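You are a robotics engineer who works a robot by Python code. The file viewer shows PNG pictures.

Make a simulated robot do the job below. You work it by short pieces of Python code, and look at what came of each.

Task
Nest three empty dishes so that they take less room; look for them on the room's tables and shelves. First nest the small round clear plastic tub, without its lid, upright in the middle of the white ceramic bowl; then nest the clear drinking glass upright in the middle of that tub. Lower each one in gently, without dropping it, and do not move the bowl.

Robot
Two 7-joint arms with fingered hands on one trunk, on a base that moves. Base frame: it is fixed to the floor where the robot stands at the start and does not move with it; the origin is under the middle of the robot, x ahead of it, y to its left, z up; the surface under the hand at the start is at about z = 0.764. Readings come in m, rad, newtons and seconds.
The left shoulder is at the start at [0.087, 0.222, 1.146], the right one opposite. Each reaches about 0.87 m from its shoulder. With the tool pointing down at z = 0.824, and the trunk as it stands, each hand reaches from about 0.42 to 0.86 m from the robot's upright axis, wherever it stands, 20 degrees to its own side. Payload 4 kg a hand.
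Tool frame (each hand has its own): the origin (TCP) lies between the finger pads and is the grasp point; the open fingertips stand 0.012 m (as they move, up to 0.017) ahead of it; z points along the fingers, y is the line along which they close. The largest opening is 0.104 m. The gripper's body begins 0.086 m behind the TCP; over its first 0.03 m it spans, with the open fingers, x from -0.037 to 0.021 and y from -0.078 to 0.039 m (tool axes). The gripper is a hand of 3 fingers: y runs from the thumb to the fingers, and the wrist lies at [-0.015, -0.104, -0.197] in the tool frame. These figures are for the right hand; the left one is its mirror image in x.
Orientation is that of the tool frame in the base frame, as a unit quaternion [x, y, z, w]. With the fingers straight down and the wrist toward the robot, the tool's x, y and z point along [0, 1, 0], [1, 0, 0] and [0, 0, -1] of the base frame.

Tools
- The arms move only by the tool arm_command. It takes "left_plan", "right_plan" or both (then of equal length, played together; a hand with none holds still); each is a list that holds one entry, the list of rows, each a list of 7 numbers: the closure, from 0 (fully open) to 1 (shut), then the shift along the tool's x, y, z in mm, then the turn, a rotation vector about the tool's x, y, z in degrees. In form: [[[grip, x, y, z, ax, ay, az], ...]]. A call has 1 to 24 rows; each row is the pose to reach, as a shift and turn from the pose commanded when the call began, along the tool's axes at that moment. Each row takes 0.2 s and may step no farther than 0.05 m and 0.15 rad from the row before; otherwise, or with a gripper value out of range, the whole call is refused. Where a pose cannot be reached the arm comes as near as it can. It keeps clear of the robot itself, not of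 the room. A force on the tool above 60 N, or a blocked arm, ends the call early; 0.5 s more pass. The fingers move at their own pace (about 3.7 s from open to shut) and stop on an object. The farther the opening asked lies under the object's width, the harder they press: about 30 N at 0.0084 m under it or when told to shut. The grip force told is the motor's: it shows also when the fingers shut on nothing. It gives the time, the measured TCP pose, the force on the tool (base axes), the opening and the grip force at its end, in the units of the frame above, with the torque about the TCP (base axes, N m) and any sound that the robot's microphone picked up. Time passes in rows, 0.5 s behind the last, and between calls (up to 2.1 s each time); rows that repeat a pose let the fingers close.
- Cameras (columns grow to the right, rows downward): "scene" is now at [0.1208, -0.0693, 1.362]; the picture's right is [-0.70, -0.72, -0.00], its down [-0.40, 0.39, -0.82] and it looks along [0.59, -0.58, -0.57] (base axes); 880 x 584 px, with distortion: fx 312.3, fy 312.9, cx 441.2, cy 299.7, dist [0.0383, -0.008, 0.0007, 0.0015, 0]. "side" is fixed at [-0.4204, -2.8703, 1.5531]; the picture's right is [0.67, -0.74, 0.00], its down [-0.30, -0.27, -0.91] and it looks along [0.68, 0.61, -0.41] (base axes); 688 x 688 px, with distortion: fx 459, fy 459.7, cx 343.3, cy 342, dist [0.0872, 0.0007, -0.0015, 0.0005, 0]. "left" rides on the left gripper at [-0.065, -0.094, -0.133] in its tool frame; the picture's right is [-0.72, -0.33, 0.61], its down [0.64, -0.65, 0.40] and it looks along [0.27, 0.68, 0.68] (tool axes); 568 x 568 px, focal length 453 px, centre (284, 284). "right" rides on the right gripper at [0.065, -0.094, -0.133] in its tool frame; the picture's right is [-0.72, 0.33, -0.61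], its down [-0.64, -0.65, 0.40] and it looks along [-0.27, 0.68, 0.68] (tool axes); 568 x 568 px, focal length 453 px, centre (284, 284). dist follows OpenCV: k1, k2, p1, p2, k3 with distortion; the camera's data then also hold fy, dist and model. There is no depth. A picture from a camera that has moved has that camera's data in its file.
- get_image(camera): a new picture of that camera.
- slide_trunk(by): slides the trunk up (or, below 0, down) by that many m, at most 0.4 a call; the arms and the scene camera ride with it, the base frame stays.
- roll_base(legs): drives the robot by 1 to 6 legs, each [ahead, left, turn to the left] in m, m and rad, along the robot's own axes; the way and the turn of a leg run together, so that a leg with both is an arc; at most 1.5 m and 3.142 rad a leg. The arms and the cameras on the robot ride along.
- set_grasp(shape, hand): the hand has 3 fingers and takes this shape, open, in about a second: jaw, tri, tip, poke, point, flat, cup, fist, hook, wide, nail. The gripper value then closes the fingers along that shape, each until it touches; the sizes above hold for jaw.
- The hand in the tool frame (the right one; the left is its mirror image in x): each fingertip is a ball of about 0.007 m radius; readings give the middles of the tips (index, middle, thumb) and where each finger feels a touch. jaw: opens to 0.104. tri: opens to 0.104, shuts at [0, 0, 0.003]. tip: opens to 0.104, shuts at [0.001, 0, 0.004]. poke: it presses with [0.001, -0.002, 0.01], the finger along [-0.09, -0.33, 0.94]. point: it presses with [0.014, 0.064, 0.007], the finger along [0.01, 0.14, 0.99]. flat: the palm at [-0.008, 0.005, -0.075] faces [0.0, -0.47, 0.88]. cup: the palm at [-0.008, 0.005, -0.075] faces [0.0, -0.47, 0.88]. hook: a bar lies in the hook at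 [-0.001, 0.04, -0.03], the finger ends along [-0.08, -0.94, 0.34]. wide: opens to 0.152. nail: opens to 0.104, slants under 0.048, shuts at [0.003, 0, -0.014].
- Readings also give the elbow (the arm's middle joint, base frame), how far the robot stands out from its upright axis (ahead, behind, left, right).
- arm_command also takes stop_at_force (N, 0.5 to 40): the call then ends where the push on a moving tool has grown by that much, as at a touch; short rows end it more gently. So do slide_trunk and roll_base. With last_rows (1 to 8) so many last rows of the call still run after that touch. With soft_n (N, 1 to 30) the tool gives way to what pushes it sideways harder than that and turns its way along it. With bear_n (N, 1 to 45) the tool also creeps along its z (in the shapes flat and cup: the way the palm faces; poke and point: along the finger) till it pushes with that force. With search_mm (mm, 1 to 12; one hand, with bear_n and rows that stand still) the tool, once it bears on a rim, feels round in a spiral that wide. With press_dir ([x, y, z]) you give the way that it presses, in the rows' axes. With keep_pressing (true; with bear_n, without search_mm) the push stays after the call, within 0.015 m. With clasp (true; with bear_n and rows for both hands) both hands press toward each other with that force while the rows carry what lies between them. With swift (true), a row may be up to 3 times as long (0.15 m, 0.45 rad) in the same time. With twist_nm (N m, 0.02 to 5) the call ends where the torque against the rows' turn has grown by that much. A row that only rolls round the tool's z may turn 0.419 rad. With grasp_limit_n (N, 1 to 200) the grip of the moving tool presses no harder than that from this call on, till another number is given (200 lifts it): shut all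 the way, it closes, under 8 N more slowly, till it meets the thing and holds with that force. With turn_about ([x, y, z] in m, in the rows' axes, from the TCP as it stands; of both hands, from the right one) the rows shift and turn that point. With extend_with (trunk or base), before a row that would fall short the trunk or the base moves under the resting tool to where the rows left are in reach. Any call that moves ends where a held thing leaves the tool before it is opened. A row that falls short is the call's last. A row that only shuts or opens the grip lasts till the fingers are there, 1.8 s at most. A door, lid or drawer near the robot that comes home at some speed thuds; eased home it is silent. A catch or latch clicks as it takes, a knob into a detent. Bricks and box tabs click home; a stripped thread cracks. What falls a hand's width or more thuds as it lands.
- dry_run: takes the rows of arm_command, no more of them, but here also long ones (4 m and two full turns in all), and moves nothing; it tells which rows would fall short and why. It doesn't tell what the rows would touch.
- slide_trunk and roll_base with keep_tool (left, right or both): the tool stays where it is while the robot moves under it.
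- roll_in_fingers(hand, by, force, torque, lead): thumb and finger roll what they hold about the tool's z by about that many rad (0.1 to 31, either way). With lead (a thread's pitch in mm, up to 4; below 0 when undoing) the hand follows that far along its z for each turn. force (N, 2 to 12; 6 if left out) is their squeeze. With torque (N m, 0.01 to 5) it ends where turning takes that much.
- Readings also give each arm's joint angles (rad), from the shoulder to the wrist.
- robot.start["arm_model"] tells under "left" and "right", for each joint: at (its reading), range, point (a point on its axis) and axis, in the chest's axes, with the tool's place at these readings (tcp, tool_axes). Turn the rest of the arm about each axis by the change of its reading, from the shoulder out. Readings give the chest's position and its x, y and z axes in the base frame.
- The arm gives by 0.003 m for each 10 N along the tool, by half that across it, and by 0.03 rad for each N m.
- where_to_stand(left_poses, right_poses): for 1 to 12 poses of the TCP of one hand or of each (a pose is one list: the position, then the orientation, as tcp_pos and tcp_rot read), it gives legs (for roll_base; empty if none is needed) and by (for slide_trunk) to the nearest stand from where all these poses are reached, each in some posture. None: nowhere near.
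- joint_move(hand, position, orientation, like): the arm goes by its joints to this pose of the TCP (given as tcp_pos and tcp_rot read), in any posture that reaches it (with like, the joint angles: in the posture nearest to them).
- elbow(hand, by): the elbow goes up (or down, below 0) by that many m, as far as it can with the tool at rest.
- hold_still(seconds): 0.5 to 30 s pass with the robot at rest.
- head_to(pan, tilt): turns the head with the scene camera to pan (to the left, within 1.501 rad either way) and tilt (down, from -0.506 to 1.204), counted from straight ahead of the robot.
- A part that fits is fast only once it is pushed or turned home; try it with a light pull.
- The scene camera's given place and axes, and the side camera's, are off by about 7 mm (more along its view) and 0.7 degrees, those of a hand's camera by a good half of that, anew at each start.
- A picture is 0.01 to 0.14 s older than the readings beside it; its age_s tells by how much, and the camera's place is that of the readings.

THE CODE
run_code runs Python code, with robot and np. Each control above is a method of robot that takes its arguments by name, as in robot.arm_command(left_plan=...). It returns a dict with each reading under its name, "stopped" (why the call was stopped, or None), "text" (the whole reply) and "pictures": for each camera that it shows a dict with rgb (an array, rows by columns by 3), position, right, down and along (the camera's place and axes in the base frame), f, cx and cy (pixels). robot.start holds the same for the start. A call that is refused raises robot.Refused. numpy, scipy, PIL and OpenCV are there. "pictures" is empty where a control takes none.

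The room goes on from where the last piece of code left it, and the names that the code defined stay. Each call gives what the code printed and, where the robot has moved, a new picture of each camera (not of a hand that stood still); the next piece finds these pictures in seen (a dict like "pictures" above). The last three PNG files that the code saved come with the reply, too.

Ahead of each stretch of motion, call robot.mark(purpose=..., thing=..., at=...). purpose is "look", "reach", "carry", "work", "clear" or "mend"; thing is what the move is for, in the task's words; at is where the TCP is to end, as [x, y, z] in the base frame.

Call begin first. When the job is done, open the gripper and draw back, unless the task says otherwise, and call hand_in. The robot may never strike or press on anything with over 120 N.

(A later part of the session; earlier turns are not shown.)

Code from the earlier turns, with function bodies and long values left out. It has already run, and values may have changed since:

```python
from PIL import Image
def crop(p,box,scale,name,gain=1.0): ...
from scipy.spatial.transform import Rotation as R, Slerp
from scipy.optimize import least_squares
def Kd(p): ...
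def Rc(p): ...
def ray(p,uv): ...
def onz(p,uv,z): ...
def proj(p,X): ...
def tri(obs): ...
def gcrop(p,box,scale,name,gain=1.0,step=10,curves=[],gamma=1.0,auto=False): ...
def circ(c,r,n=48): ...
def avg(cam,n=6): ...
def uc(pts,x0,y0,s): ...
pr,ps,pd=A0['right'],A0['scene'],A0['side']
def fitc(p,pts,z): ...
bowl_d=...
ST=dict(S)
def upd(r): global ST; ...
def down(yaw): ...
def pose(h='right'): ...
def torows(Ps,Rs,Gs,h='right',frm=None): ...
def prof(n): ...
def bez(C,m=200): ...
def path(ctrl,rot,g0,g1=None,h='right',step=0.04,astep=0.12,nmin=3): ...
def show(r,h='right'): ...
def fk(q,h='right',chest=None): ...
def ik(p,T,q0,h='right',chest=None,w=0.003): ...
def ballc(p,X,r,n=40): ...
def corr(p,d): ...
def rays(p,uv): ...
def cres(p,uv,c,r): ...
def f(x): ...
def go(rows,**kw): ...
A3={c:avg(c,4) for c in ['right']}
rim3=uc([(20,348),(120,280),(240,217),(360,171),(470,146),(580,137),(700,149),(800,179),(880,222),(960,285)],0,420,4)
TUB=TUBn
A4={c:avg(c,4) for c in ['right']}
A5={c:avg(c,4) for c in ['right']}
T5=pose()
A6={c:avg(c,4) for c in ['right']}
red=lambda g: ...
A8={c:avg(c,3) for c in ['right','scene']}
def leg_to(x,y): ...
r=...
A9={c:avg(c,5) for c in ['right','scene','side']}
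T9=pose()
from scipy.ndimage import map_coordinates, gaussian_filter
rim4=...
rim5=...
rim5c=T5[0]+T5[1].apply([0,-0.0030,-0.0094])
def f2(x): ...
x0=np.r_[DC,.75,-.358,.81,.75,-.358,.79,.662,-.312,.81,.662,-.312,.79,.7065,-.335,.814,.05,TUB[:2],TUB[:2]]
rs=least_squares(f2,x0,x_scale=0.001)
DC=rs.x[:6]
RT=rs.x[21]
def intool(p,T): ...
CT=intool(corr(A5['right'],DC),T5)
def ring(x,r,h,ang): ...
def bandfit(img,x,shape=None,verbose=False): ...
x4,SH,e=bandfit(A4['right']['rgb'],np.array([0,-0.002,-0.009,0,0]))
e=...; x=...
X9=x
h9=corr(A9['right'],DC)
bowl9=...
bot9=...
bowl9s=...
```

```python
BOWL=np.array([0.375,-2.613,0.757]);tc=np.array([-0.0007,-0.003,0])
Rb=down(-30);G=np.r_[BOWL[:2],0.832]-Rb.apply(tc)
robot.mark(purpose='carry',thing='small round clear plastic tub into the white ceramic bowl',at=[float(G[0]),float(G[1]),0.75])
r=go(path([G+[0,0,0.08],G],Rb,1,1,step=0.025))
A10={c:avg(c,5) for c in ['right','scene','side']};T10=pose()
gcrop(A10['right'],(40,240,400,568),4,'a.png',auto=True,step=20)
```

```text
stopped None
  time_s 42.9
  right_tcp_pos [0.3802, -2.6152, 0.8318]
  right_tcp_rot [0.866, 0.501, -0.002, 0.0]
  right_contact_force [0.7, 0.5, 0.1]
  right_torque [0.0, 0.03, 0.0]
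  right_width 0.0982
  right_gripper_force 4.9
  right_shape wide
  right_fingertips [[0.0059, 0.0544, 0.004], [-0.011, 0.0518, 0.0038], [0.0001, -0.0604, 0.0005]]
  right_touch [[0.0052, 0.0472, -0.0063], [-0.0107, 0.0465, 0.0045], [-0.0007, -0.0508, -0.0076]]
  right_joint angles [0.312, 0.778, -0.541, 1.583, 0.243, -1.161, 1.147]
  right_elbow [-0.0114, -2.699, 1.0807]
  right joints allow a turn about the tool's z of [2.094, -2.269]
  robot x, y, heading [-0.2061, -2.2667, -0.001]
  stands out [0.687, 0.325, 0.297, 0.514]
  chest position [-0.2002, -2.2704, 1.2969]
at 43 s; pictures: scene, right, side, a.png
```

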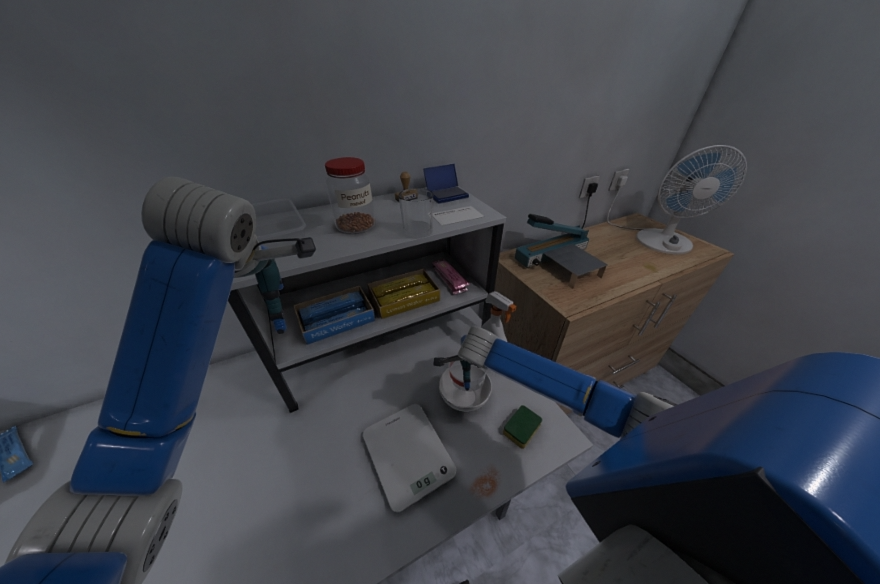

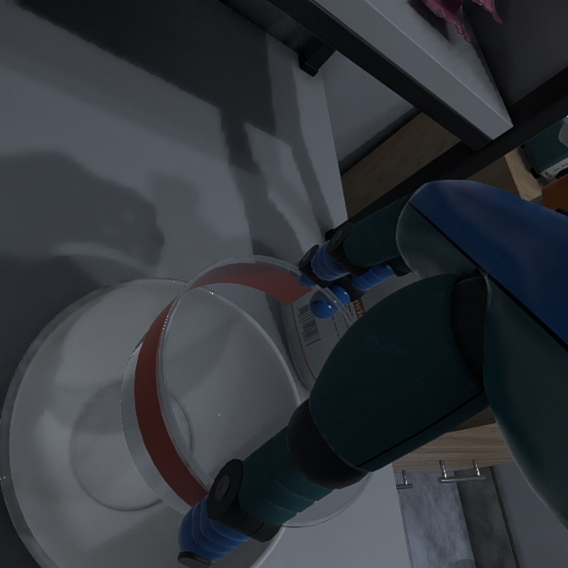

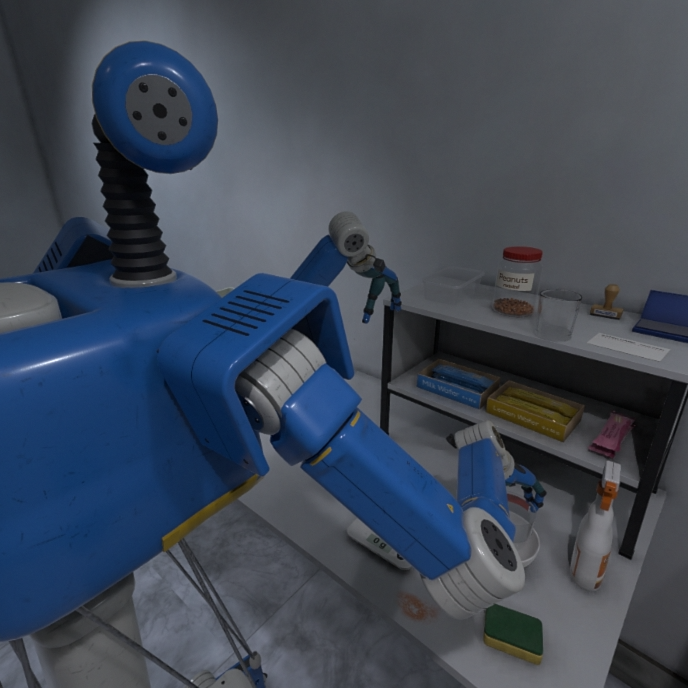

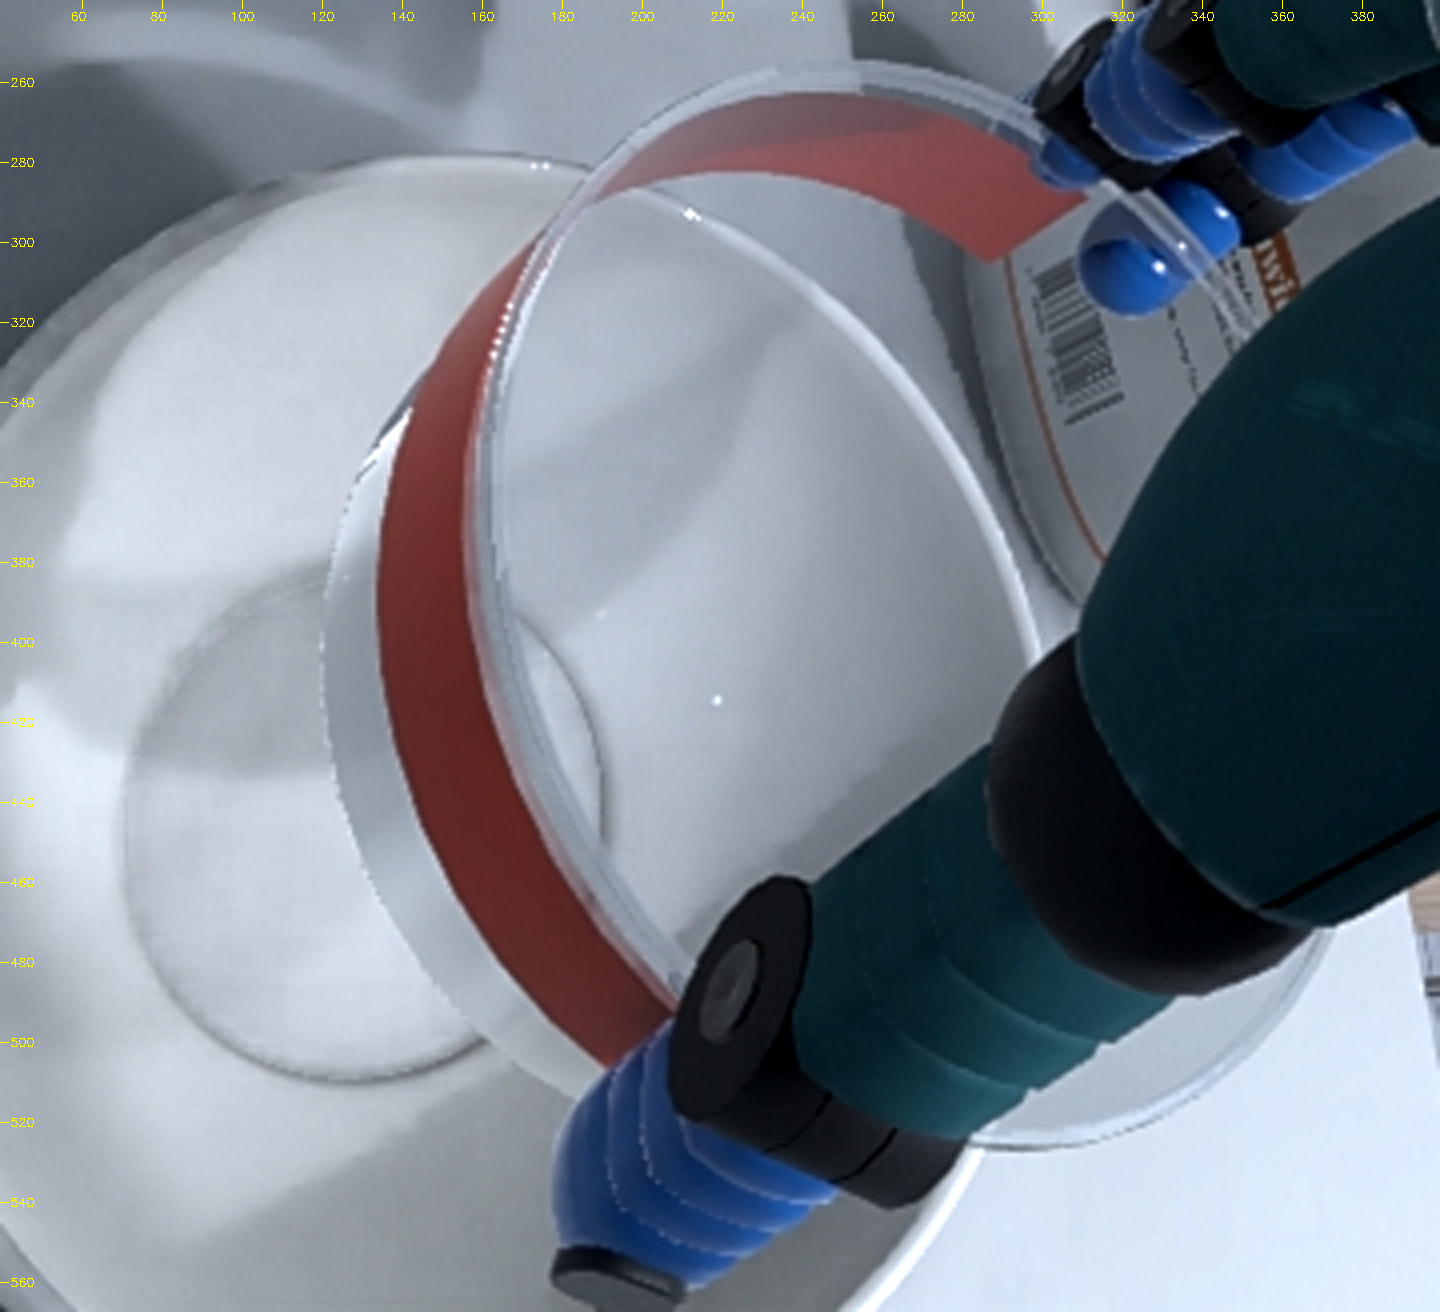

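```python
h10=corr(A10['right'],DC)
# outer outlines
out10=np.vstack([uc([(0,368),(100,275),(200,212),(300,175),(400,156),(500,153),(580,166),(700,209),(800,269),(900,362),(975,475),(1020,575),(1040,650),(985,1155),(945,1235),(890,1308)],40,240,4)])
bot10=uc([(122,830),(135,730),(180,655),(250,595),(310,572),(520,615),(570,680),(598,760),(603,830),(470,1046),(410,1072),(340,1082),(260,1060),(190,1005),(140,920)],40,240,4)
out9=uc([(69,1290),(78,1170),(112,1055),(180,942),(255,863),(333,809),(570,767),(640,788),(705,830),(748,877),(839,1220),(828,1300)],40,240,4)
for z in (0.745,0.75,0.755,0.76): print(z,fitc(h9,out9,z),fitc(h10,out10,z))
for z in (0.685,0.69,0.695,0.70): print(z,fitc(h9,bot9,z),fitc(h10,bot10,z))
rim10=uc([(850,68),(760,78),(680,110),(610,168),(550,245),(512,350),(497,470),(503,590),(530,710),(580,835),(640,930),(680,980),(920,77),(990,103),(1130,196),(1190,252),(1245,320),(1020,1141),(1100,1129),(1180,1091),(1260,1020),(1315,940)],40,240,4)
def rimfit(uv,r=None,x0=[0,-0.003,-0.008,0,0]):
    r=RT if r is None else r
    def ff(x):
        Tt=(x[:3],R.from_rotvec([x[3],x[4],0]));return cres(intool(CT,Tt),uv,np.zeros(3),r)
    s=least_squares(ff,x0,x_scale=0.001);return s.x,np.degrees(s.x[3:]),np.std(s.fun)
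print(rimfit(rim5),rimfit(rim10));print(bandfit(A10['right']['rgb'],X9,SH))
rs=least_squares(lambda x:np.r_[cres(h9,out9,x[:3],x[3]),cres(h10,out10,x[:3],x[3]),cres(h9,bot9,np.r_[x[:2],x[4]],x[5]),cres(h10,bot10,np.r_[x[:2],x[4]],x[5])],[*BOWL,0.077,0.695,0.035]);print(rs.x,np.std(rs.fun));BF=rs.x
gcrop(h10,(0,240,400,568),3,'a.png',auto=True,step=20,curves=[circ(BF[:3],BF[3],120),circ([*BF[:2],BF[4]],BF[5],60)])
```

```text
0.745 (array([ 0.3727, -2.6197,  0.0807]), np.float64(0.0004)) (array([ 0.3766, -2.6212,  0.0836]), np.float64(0.0003))
0.75 (array([ 0.3728, -2.6173,  0.0797]), np.float64(0.0004)) (array([ 0.3755, -2.6187,  0.0817]), np.float64(0.0003))
0.755 (array([ 0.3728, -2.6149,  0.0786]), np.float64(0.0004)) (array([ 0.3744, -2.6161,  0.0799]), np.float64(0.0003))
0.76 (array([ 0.3729, -2.6126,  0.0775]), np.float64(0.0004)) (array([ 0.3733, -2.6136,  0.078 ]), np.float64(0.0003))
0.685 (array([ 0.374 , -2.6199,  0.0363]), np.float64(0.0005)) (array([ 0.3767, -2.6189,  0.0377]), np.float64(0.0004))
0.69 (array([ 0.374 , -2.6179,  0.0358]), np.float64(0.0005)) (array([ 0.3758, -2.6169,  0.037 ]), np.float64(0.0004))
0.695 (array([ 0.3741, -2.6158,  0.0354]), np.float64(0.0005)) (array([ 0.375 , -2.615 ,  0.0364]), np.float64(0.0004))
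0.7 (array([ 0.3741, -2.6138,  0.035 ]), np.float64(0.0005)) (array([ 0.3741, -2.613 ,  0.0357]), np.float64(0.0003))
(array([-0.0006, -0.0035, -0.0087,  0.0047,  0.0358]), array([0.2719, 2.0523]), np.float64(0.49187845868181146)) (array([-0.0009, -0.002 , -0.0063,  0.0104, -0.009 ]), array([ 0.5976, -0.5178]), np.float64(0.5230838987145281))
(array([-0.0007, -0.0032, -0.0081,  0.0271, -0.0241]), array([0.0504, 0.05  , 0.023 ]), np.float64(0.218317178879162))
[ 0.3733 -2.6123  0.7618  0.0772  0.7029  0.0352] 0.8776599763061163
at 43 s; pictures: a.png
```

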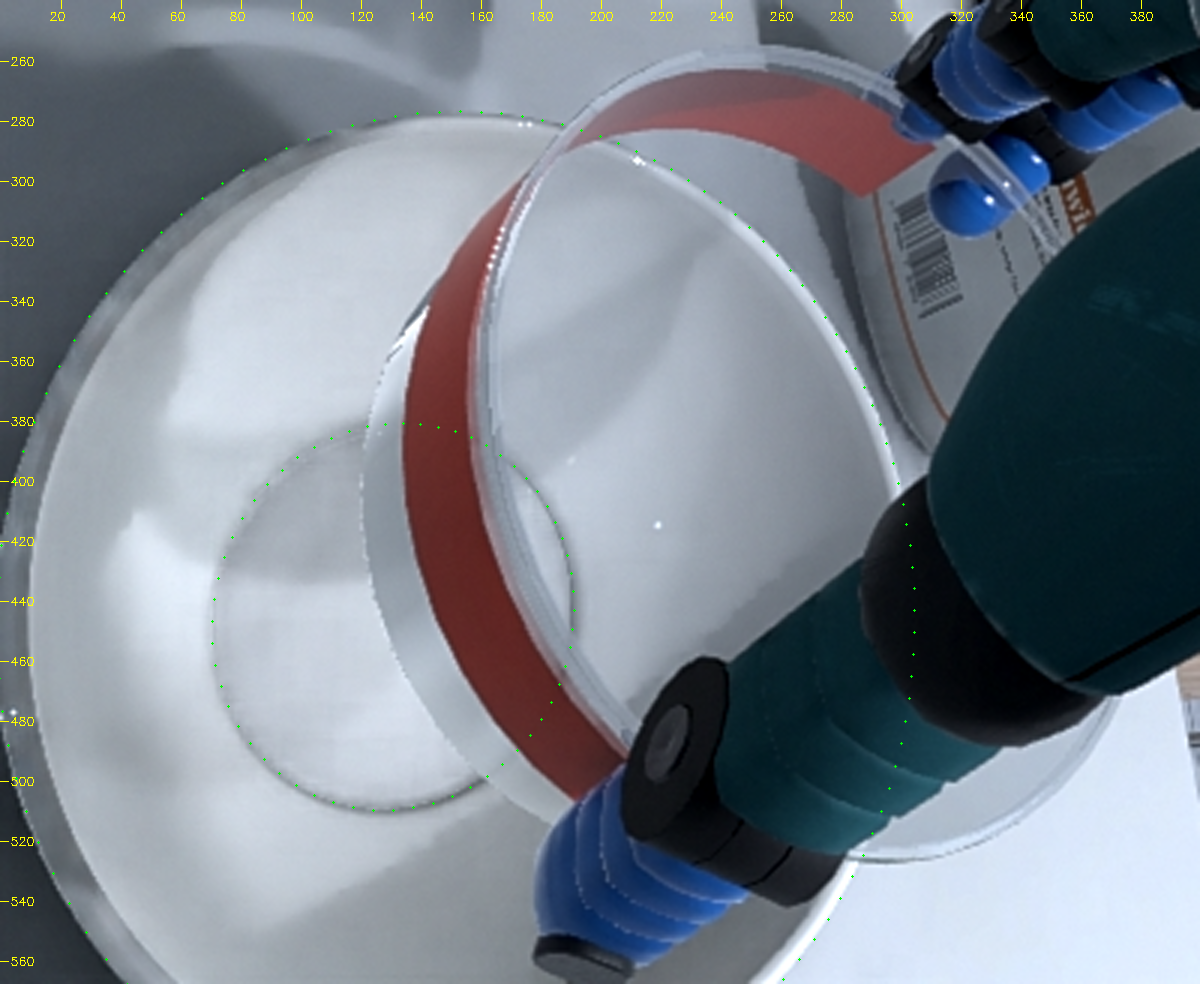

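```python
BOWL=BF[:3].copy();tc=np.array([-0.0008,-0.0027,0])
G=np.r_[BOWL[:2],0.774]-Rb.apply(tc)
r=go(path([G+[0,0,0.03],G],Rb,1,1,step=0.012))
A11={c:avg(c,5) for c in ['right']};T11=pose();h11=corr(A11['right'],DC)
gcrop(h11,(60,190,420,568),4,'a.png',auto=True,step=20,curves=[circ(BF[:3],BF[3],120),circ([*BF[:2],BF[4]],BF[5],60)])
```

```text
stopped None
  time_s 44.6
  right_tcp_pos [0.3746, -2.6141, 0.7747]
  right_tcp_rot [0.865, 0.502, 0.002, -0.003]
  right_contact_force [0.3, -0.3, -0.2]
  right_torque [0.01, 0.01, 0.0]
  right_width 0.0982
  right_gripper_force 5.1
  right_shape wide
  right_fingertips [[0.0059, 0.0544, 0.004], [-0.011, 0.0518, 0.0038], [0.0001, -0.0604, 0.0005]]
  right_touch [[0.0052, 0.0472, -0.0068], [-0.011, 0.0471, 0.0044], [-0.0009, -0.0508, -0.0076]]
  right_joint angles [0.291, 0.698, -0.572, 1.433, 0.162, -1.026, 1.171]
  right_elbow [-0.0171, -2.681, 1.0634]
  right joints allow a turn about the tool's z of [1.745, -0.873]
  robot x, y, heading [-0.2061, -2.2667, -0.001]
  stands out [0.687, 0.325, 0.297, 0.493]
  chest position [-0.2, -2.2703, 1.2969]
at 45 s; pictures: scene, right, side, a.png
```

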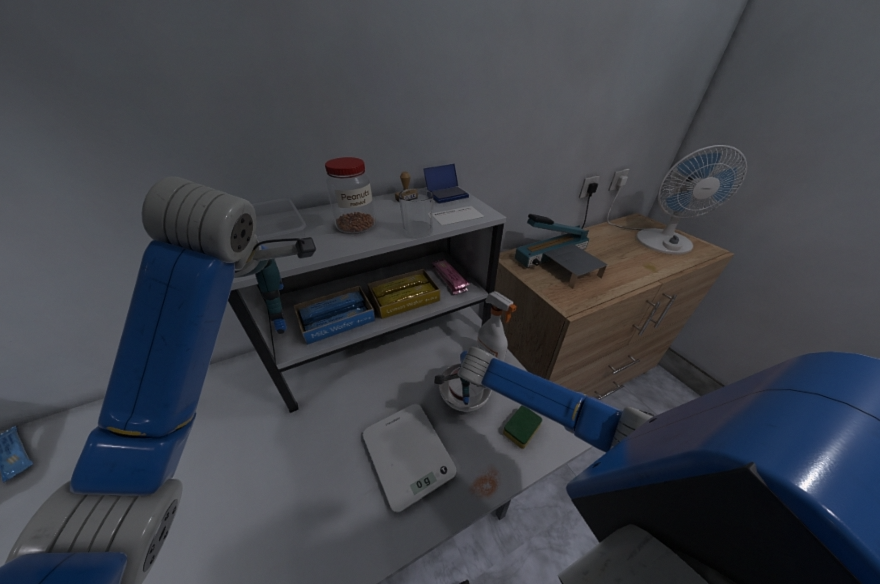

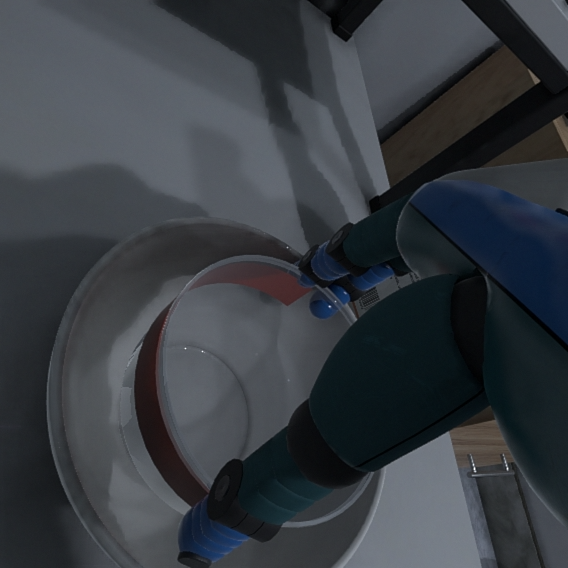

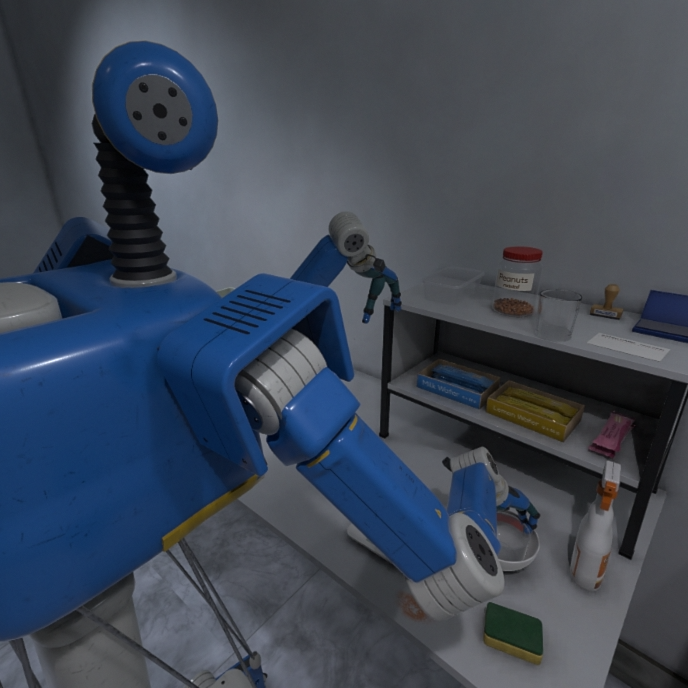

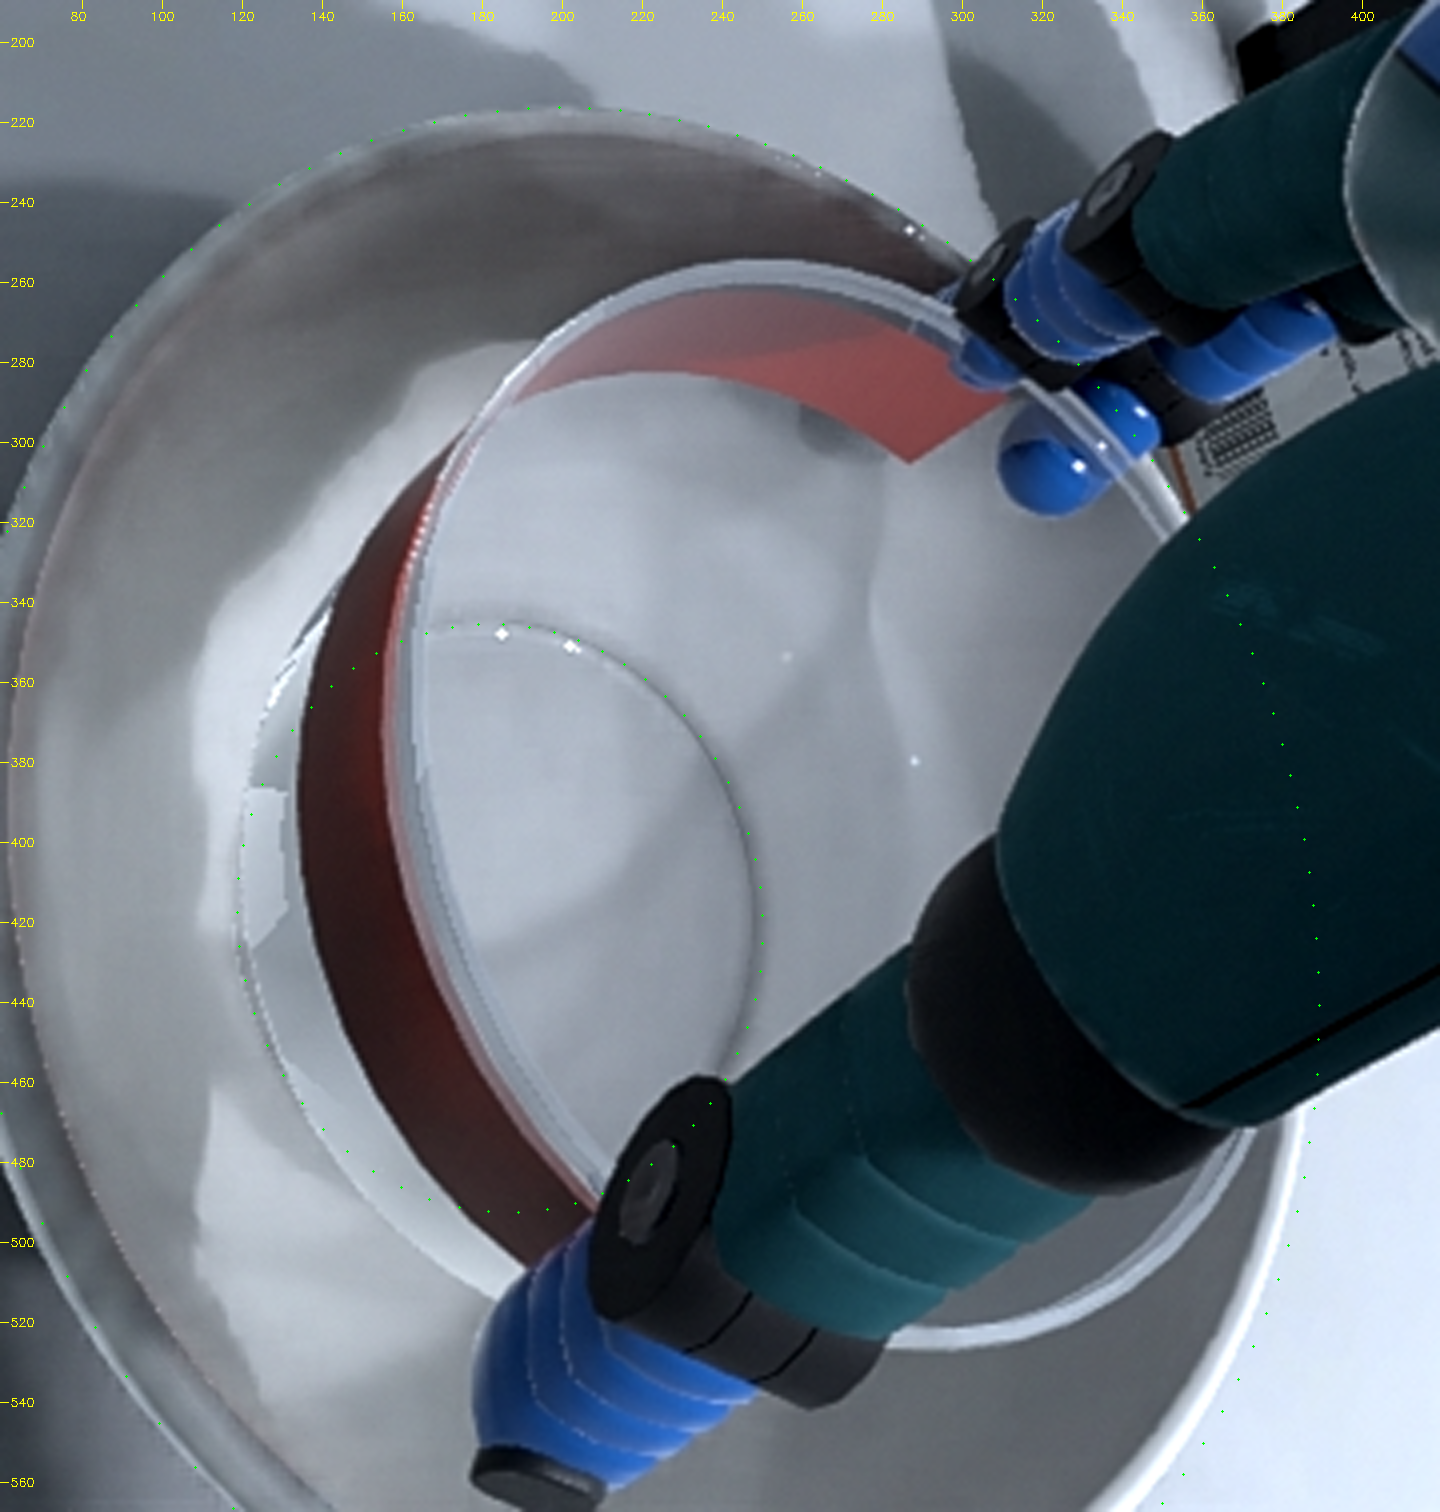

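```python
out11=np.vstack([uc([(0,535),(60,405),(135,302),(245,203),(370,140),(480,113),(590,108),(700,125),(820,169),(900,213),(965,261),(1185,515),(1304,1120),(1278,1250),(1235,1360),(1180,1450),(1130,1508),(0,1150),(60,1280),(130,1395),(220,1505)],60,190,4),[(47,410)]])
bot11=uc([(430,628),(500,620),(580,638),(660,693),(720,765),(752,860),(757,950),(745,1020)],60,190,4)
for z in (0.76,0.762,0.764): print(z,fitc(h10,out10,z),fitc(h11,out11,z))
for z in (0.70,0.703,0.706): print(z,fitc(h10,bot10,z),fitc(h11,bot11,z))
print('bowl in tool',rimfit(out11,0.0772,[0,0,0.012,0,0]))
rim11=uc([(770,263),(680,274),(600,306),(530,366),(470,445),(433,550),(417,670),(423,790),(450,910),(500,1035),(560,1130),(840,271),(910,296),(1050,394),(1110,450),(1165,520),(940,1343),(1020,1333),(1100,1293),(1180,1224),(1240,1140)],60,190,4)
print('tub in tool',rimfit(rim11),bandfit(A11['right']['rgb'],X9,SH))
print('bowl in tool (world fit)',T11[1].inv().apply(BOWL-T11[0]))
```

```text
0.76 (array([ 0.3733, -2.6136,  0.078 ]), np.float64(0.0003)) (array([ 0.3741, -2.6125,  0.0777]), np.float64(0.0004))
0.762 (array([ 0.3729, -2.6126,  0.0773]), np.float64(0.0003)) (array([ 0.3735, -2.6111,  0.0766]), np.float64(0.0004))
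0.764 (array([ 0.3725, -2.6116,  0.0765]), np.float64(0.0003)) (array([ 0.3728, -2.6097,  0.0756]), np.float64(0.0004))
0.7 (array([ 0.3741, -2.613 ,  0.0357]), np.float64(0.0003)) (array([ 0.3745, -2.6132,  0.0356]), np.float64(0.0002))
0.703 (array([ 0.3736, -2.6118,  0.0353]), np.float64(0.0003)) (array([ 0.3738, -2.6117,  0.0351]), np.float64(0.0002))
0.706 (array([ 0.3731, -2.6106,  0.0349]), np.float64(0.0003)) (array([ 0.3731, -2.6102,  0.0346]), np.float64(0.0002))
bowl in tool (array([ 0.0009, -0.0014,  0.0126, -0.0146, -0.0114]), array([-0.8384, -0.654 ]), np.float64(0.5024246239755524))
tub in tool (array([-0.0005, -0.0024, -0.0073,  0.0133, -0.003 ]), array([ 0.7626, -0.1741]), np.float64(0.5520214273835641)) (array([-0.0007, -0.0034, -0.0087,  0.0286, -0.0353]), array([0.0504, 0.05  , 0.023 ]), np.float64(0.38008400498574524))
bowl in tool (world fit) [ 0.0008 -0.002   0.0129]
at 45 s; pictures: none, as the robot has not moved
```

```python
zs=[2,4.5,7,9]+list(9+1.1*np.arange(1,17))
rows=[[1,1.4*min(1,z/7),0.8*min(1,z/7),float(z),0,0,0] for z in zs]
r=go(rows,stop_at_force=1.5)
A12={c:avg(c,5) for c in ['right']};T12=pose();h12=corr(A12['right'],DC)
gcrop(h12,(60,190,420,568),4,'a.png',auto=True,step=20,curves=[circ(BF[:3],BF[3],120),circ([*BF[:2],BF[4]],BF[5],60)])
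```

```text
stopped stopped in row 5 (right hand): the force on the tool changed by as much as was asked; the commanded pose now lies on the row's line, as far along as the tool got
  time_s 46.2
  right_tcp_pos [0.3767, -2.6122, 0.7662]
  right_tcp_rot [0.865, 0.502, 0.002, -0.002]
  right_contact_force [-0.6, 0.4, 0.0]
  right_torque [-0.02, 0.0, -0.01]
  right_width 0.0981
  right_gripper_force 4.8
  right_shape wide
  right_fingertips [[0.0059, 0.0544, 0.004], [-0.011, 0.0518, 0.0038], [0.0001, -0.0604, 0.0005]]
  right_touch [[0.0068, 0.0492, -0.0018], [-0.0099, 0.0456, 0.0044], [-0.0006, -0.0504, -0.0082]]
  right_joint angles [0.297, 0.682, -0.576, 1.4, 0.152, -1.004, 1.171]
  right_elbow [-0.0134, -2.6754, 1.0588]
  right joints allow a turn about the tool's z of [1.571, -0.873]
  robot x, y, heading [-0.2061, -2.2667, -0.001]
  stands out [0.687, 0.325, 0.297, 0.488]
  chest position [-0.2003, -2.2702, 1.2969]
  stopped in row 5 (right hand) the force on the tool changed by as much as was asked; the commanded pose now lies on the row's line, as far along as the tool got
at 46 s; pictures: scene, right, side, a.png
```

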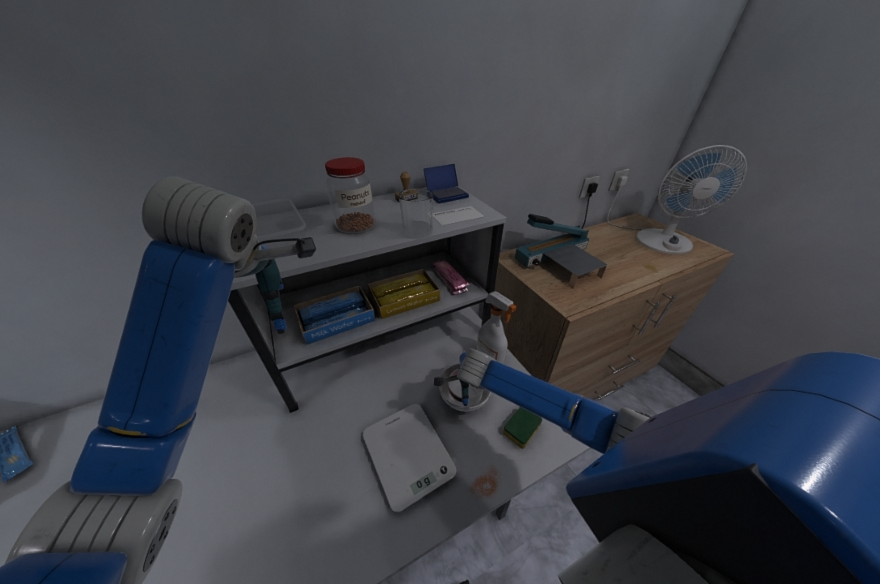

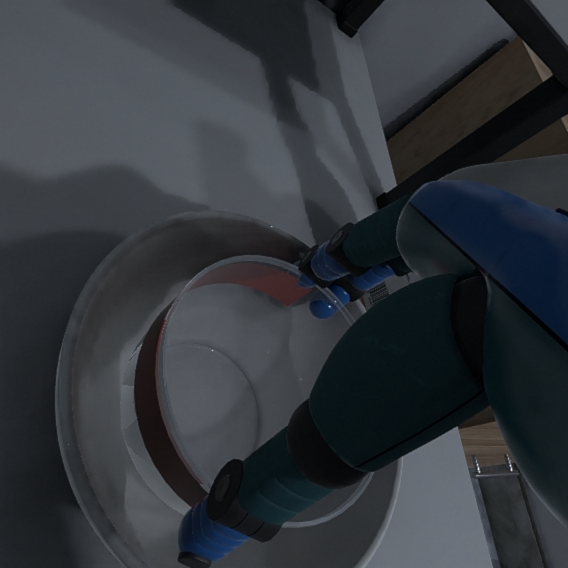

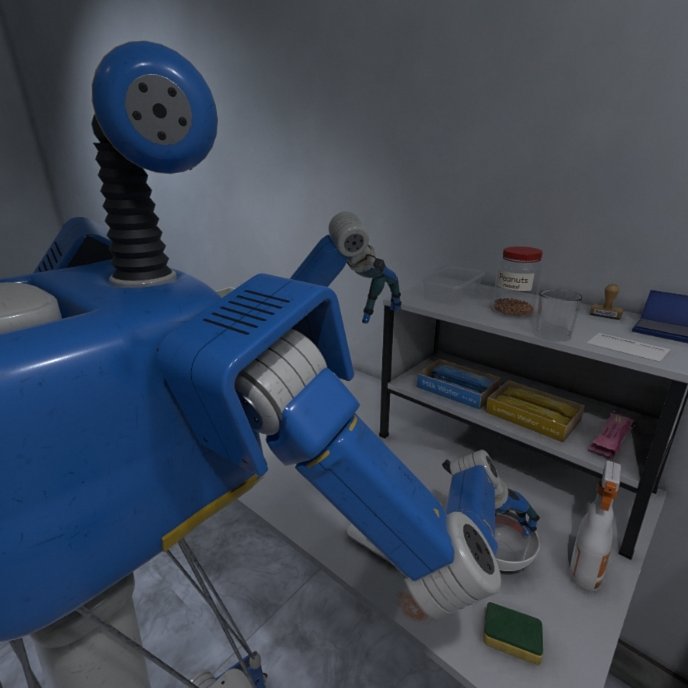

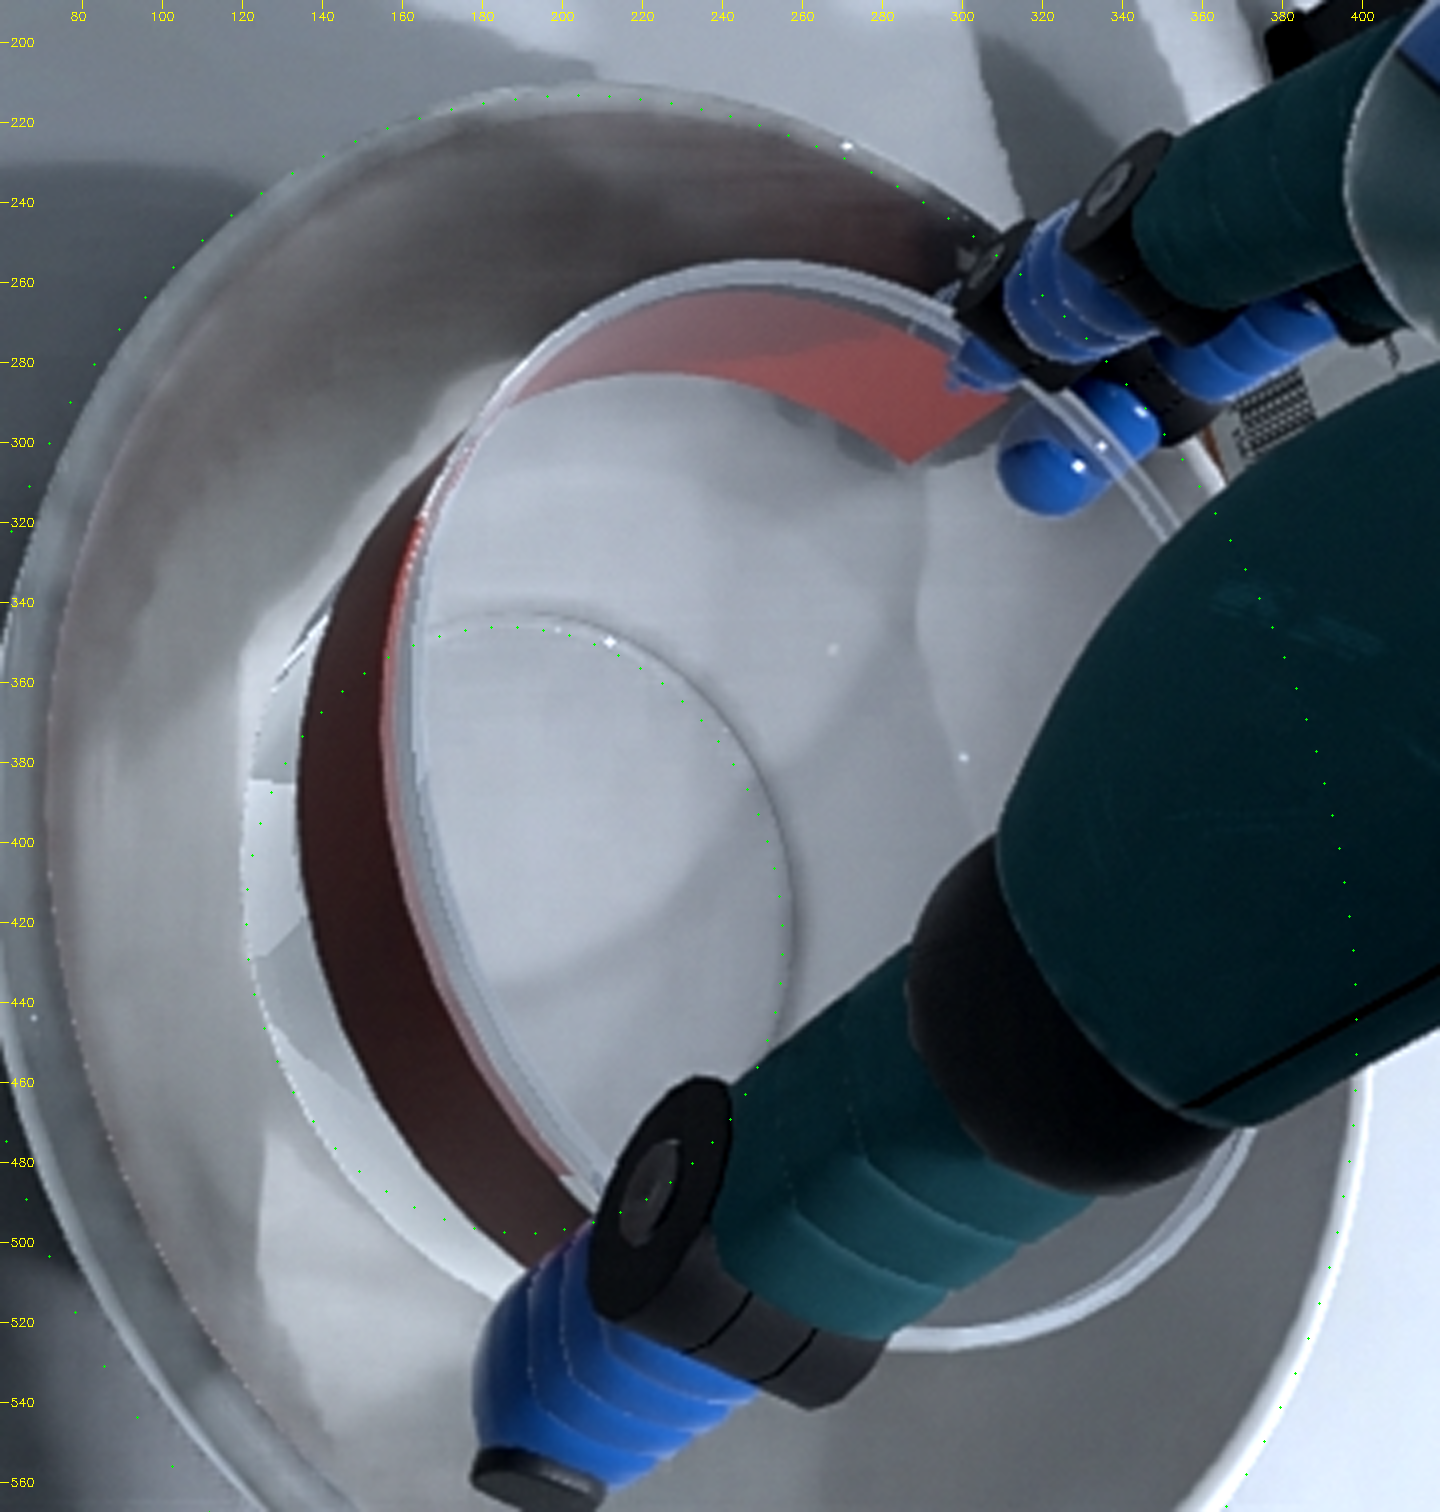

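```python
rows=[[1,0,0,float(z),0,0,0] for z in 0.9*np.arange(1,19)]
r=go(rows,stop_at_force=2.5)
A13={c:avg(c,5) for c in ['right','side']};T13=pose();h13=corr(A13['right'],DC)
gcrop(h13,(60,190,440,568),3,'a.png',auto=True,step=20,curves=[circ(BF[:3],BF[3],120),circ([*BF[:2],BF[4]],BF[5],60)])
bc=fitc(pd,bowl_d,0.76)[0]
Image.fromarray(np.hstack([gcrop(q,(460,490,555,585),7,None,auto=True,curves=[circ([*bc[:2],0.76],bc[2])]) for q in (pd,A13['side'])])).save('b.png')
```

```text
stopped stopped in row 7 (right hand): the force on the tool changed by as much as was asked; the commanded pose now lies on the row's line, as far along as the tool got
  time_s 48.0
  right_tcp_pos [0.3758, -2.6119, 0.7636]
  right_tcp_rot [0.865, 0.502, 0.002, -0.002]
  right_contact_force [-0.6, 1.0, 0.2]
  right_torque [-0.01, -0.03, -0.03]
  right_width 0.0994
  right_gripper_force 4.4
  right_shape wide
  right_fingertips [[0.0048, 0.0549, 0.0038], [-0.011, 0.0518, 0.0038], [0.001, -0.0617, 0.0015]]
  right_touch [[0.0056, 0.0498, -0.0033], [-0.0099, 0.0462, 0.0036], [-0.0008, -0.0518, -0.0084]]
  right_joint angles [0.297, 0.677, -0.578, 1.388, 0.145, -0.997, 1.173]
  right_elbow [-0.0147, -2.6735, 1.0572]
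  right joints allow a turn about the tool's z of [1.571, -0.873]
  robot x, y, heading [-0.2061, -2.2667, -0.001]
  stands out [0.687, 0.325, 0.297, 0.486]
  chest position [-0.2004, -2.2701, 1.2969]
  stopped in row 7 (right hand) the force on the tool changed by as much as was asked; the commanded pose now lies on the row's line, as far along as the tool got
at 48 s; pictures: scene, right, side, a.png, b.png
```

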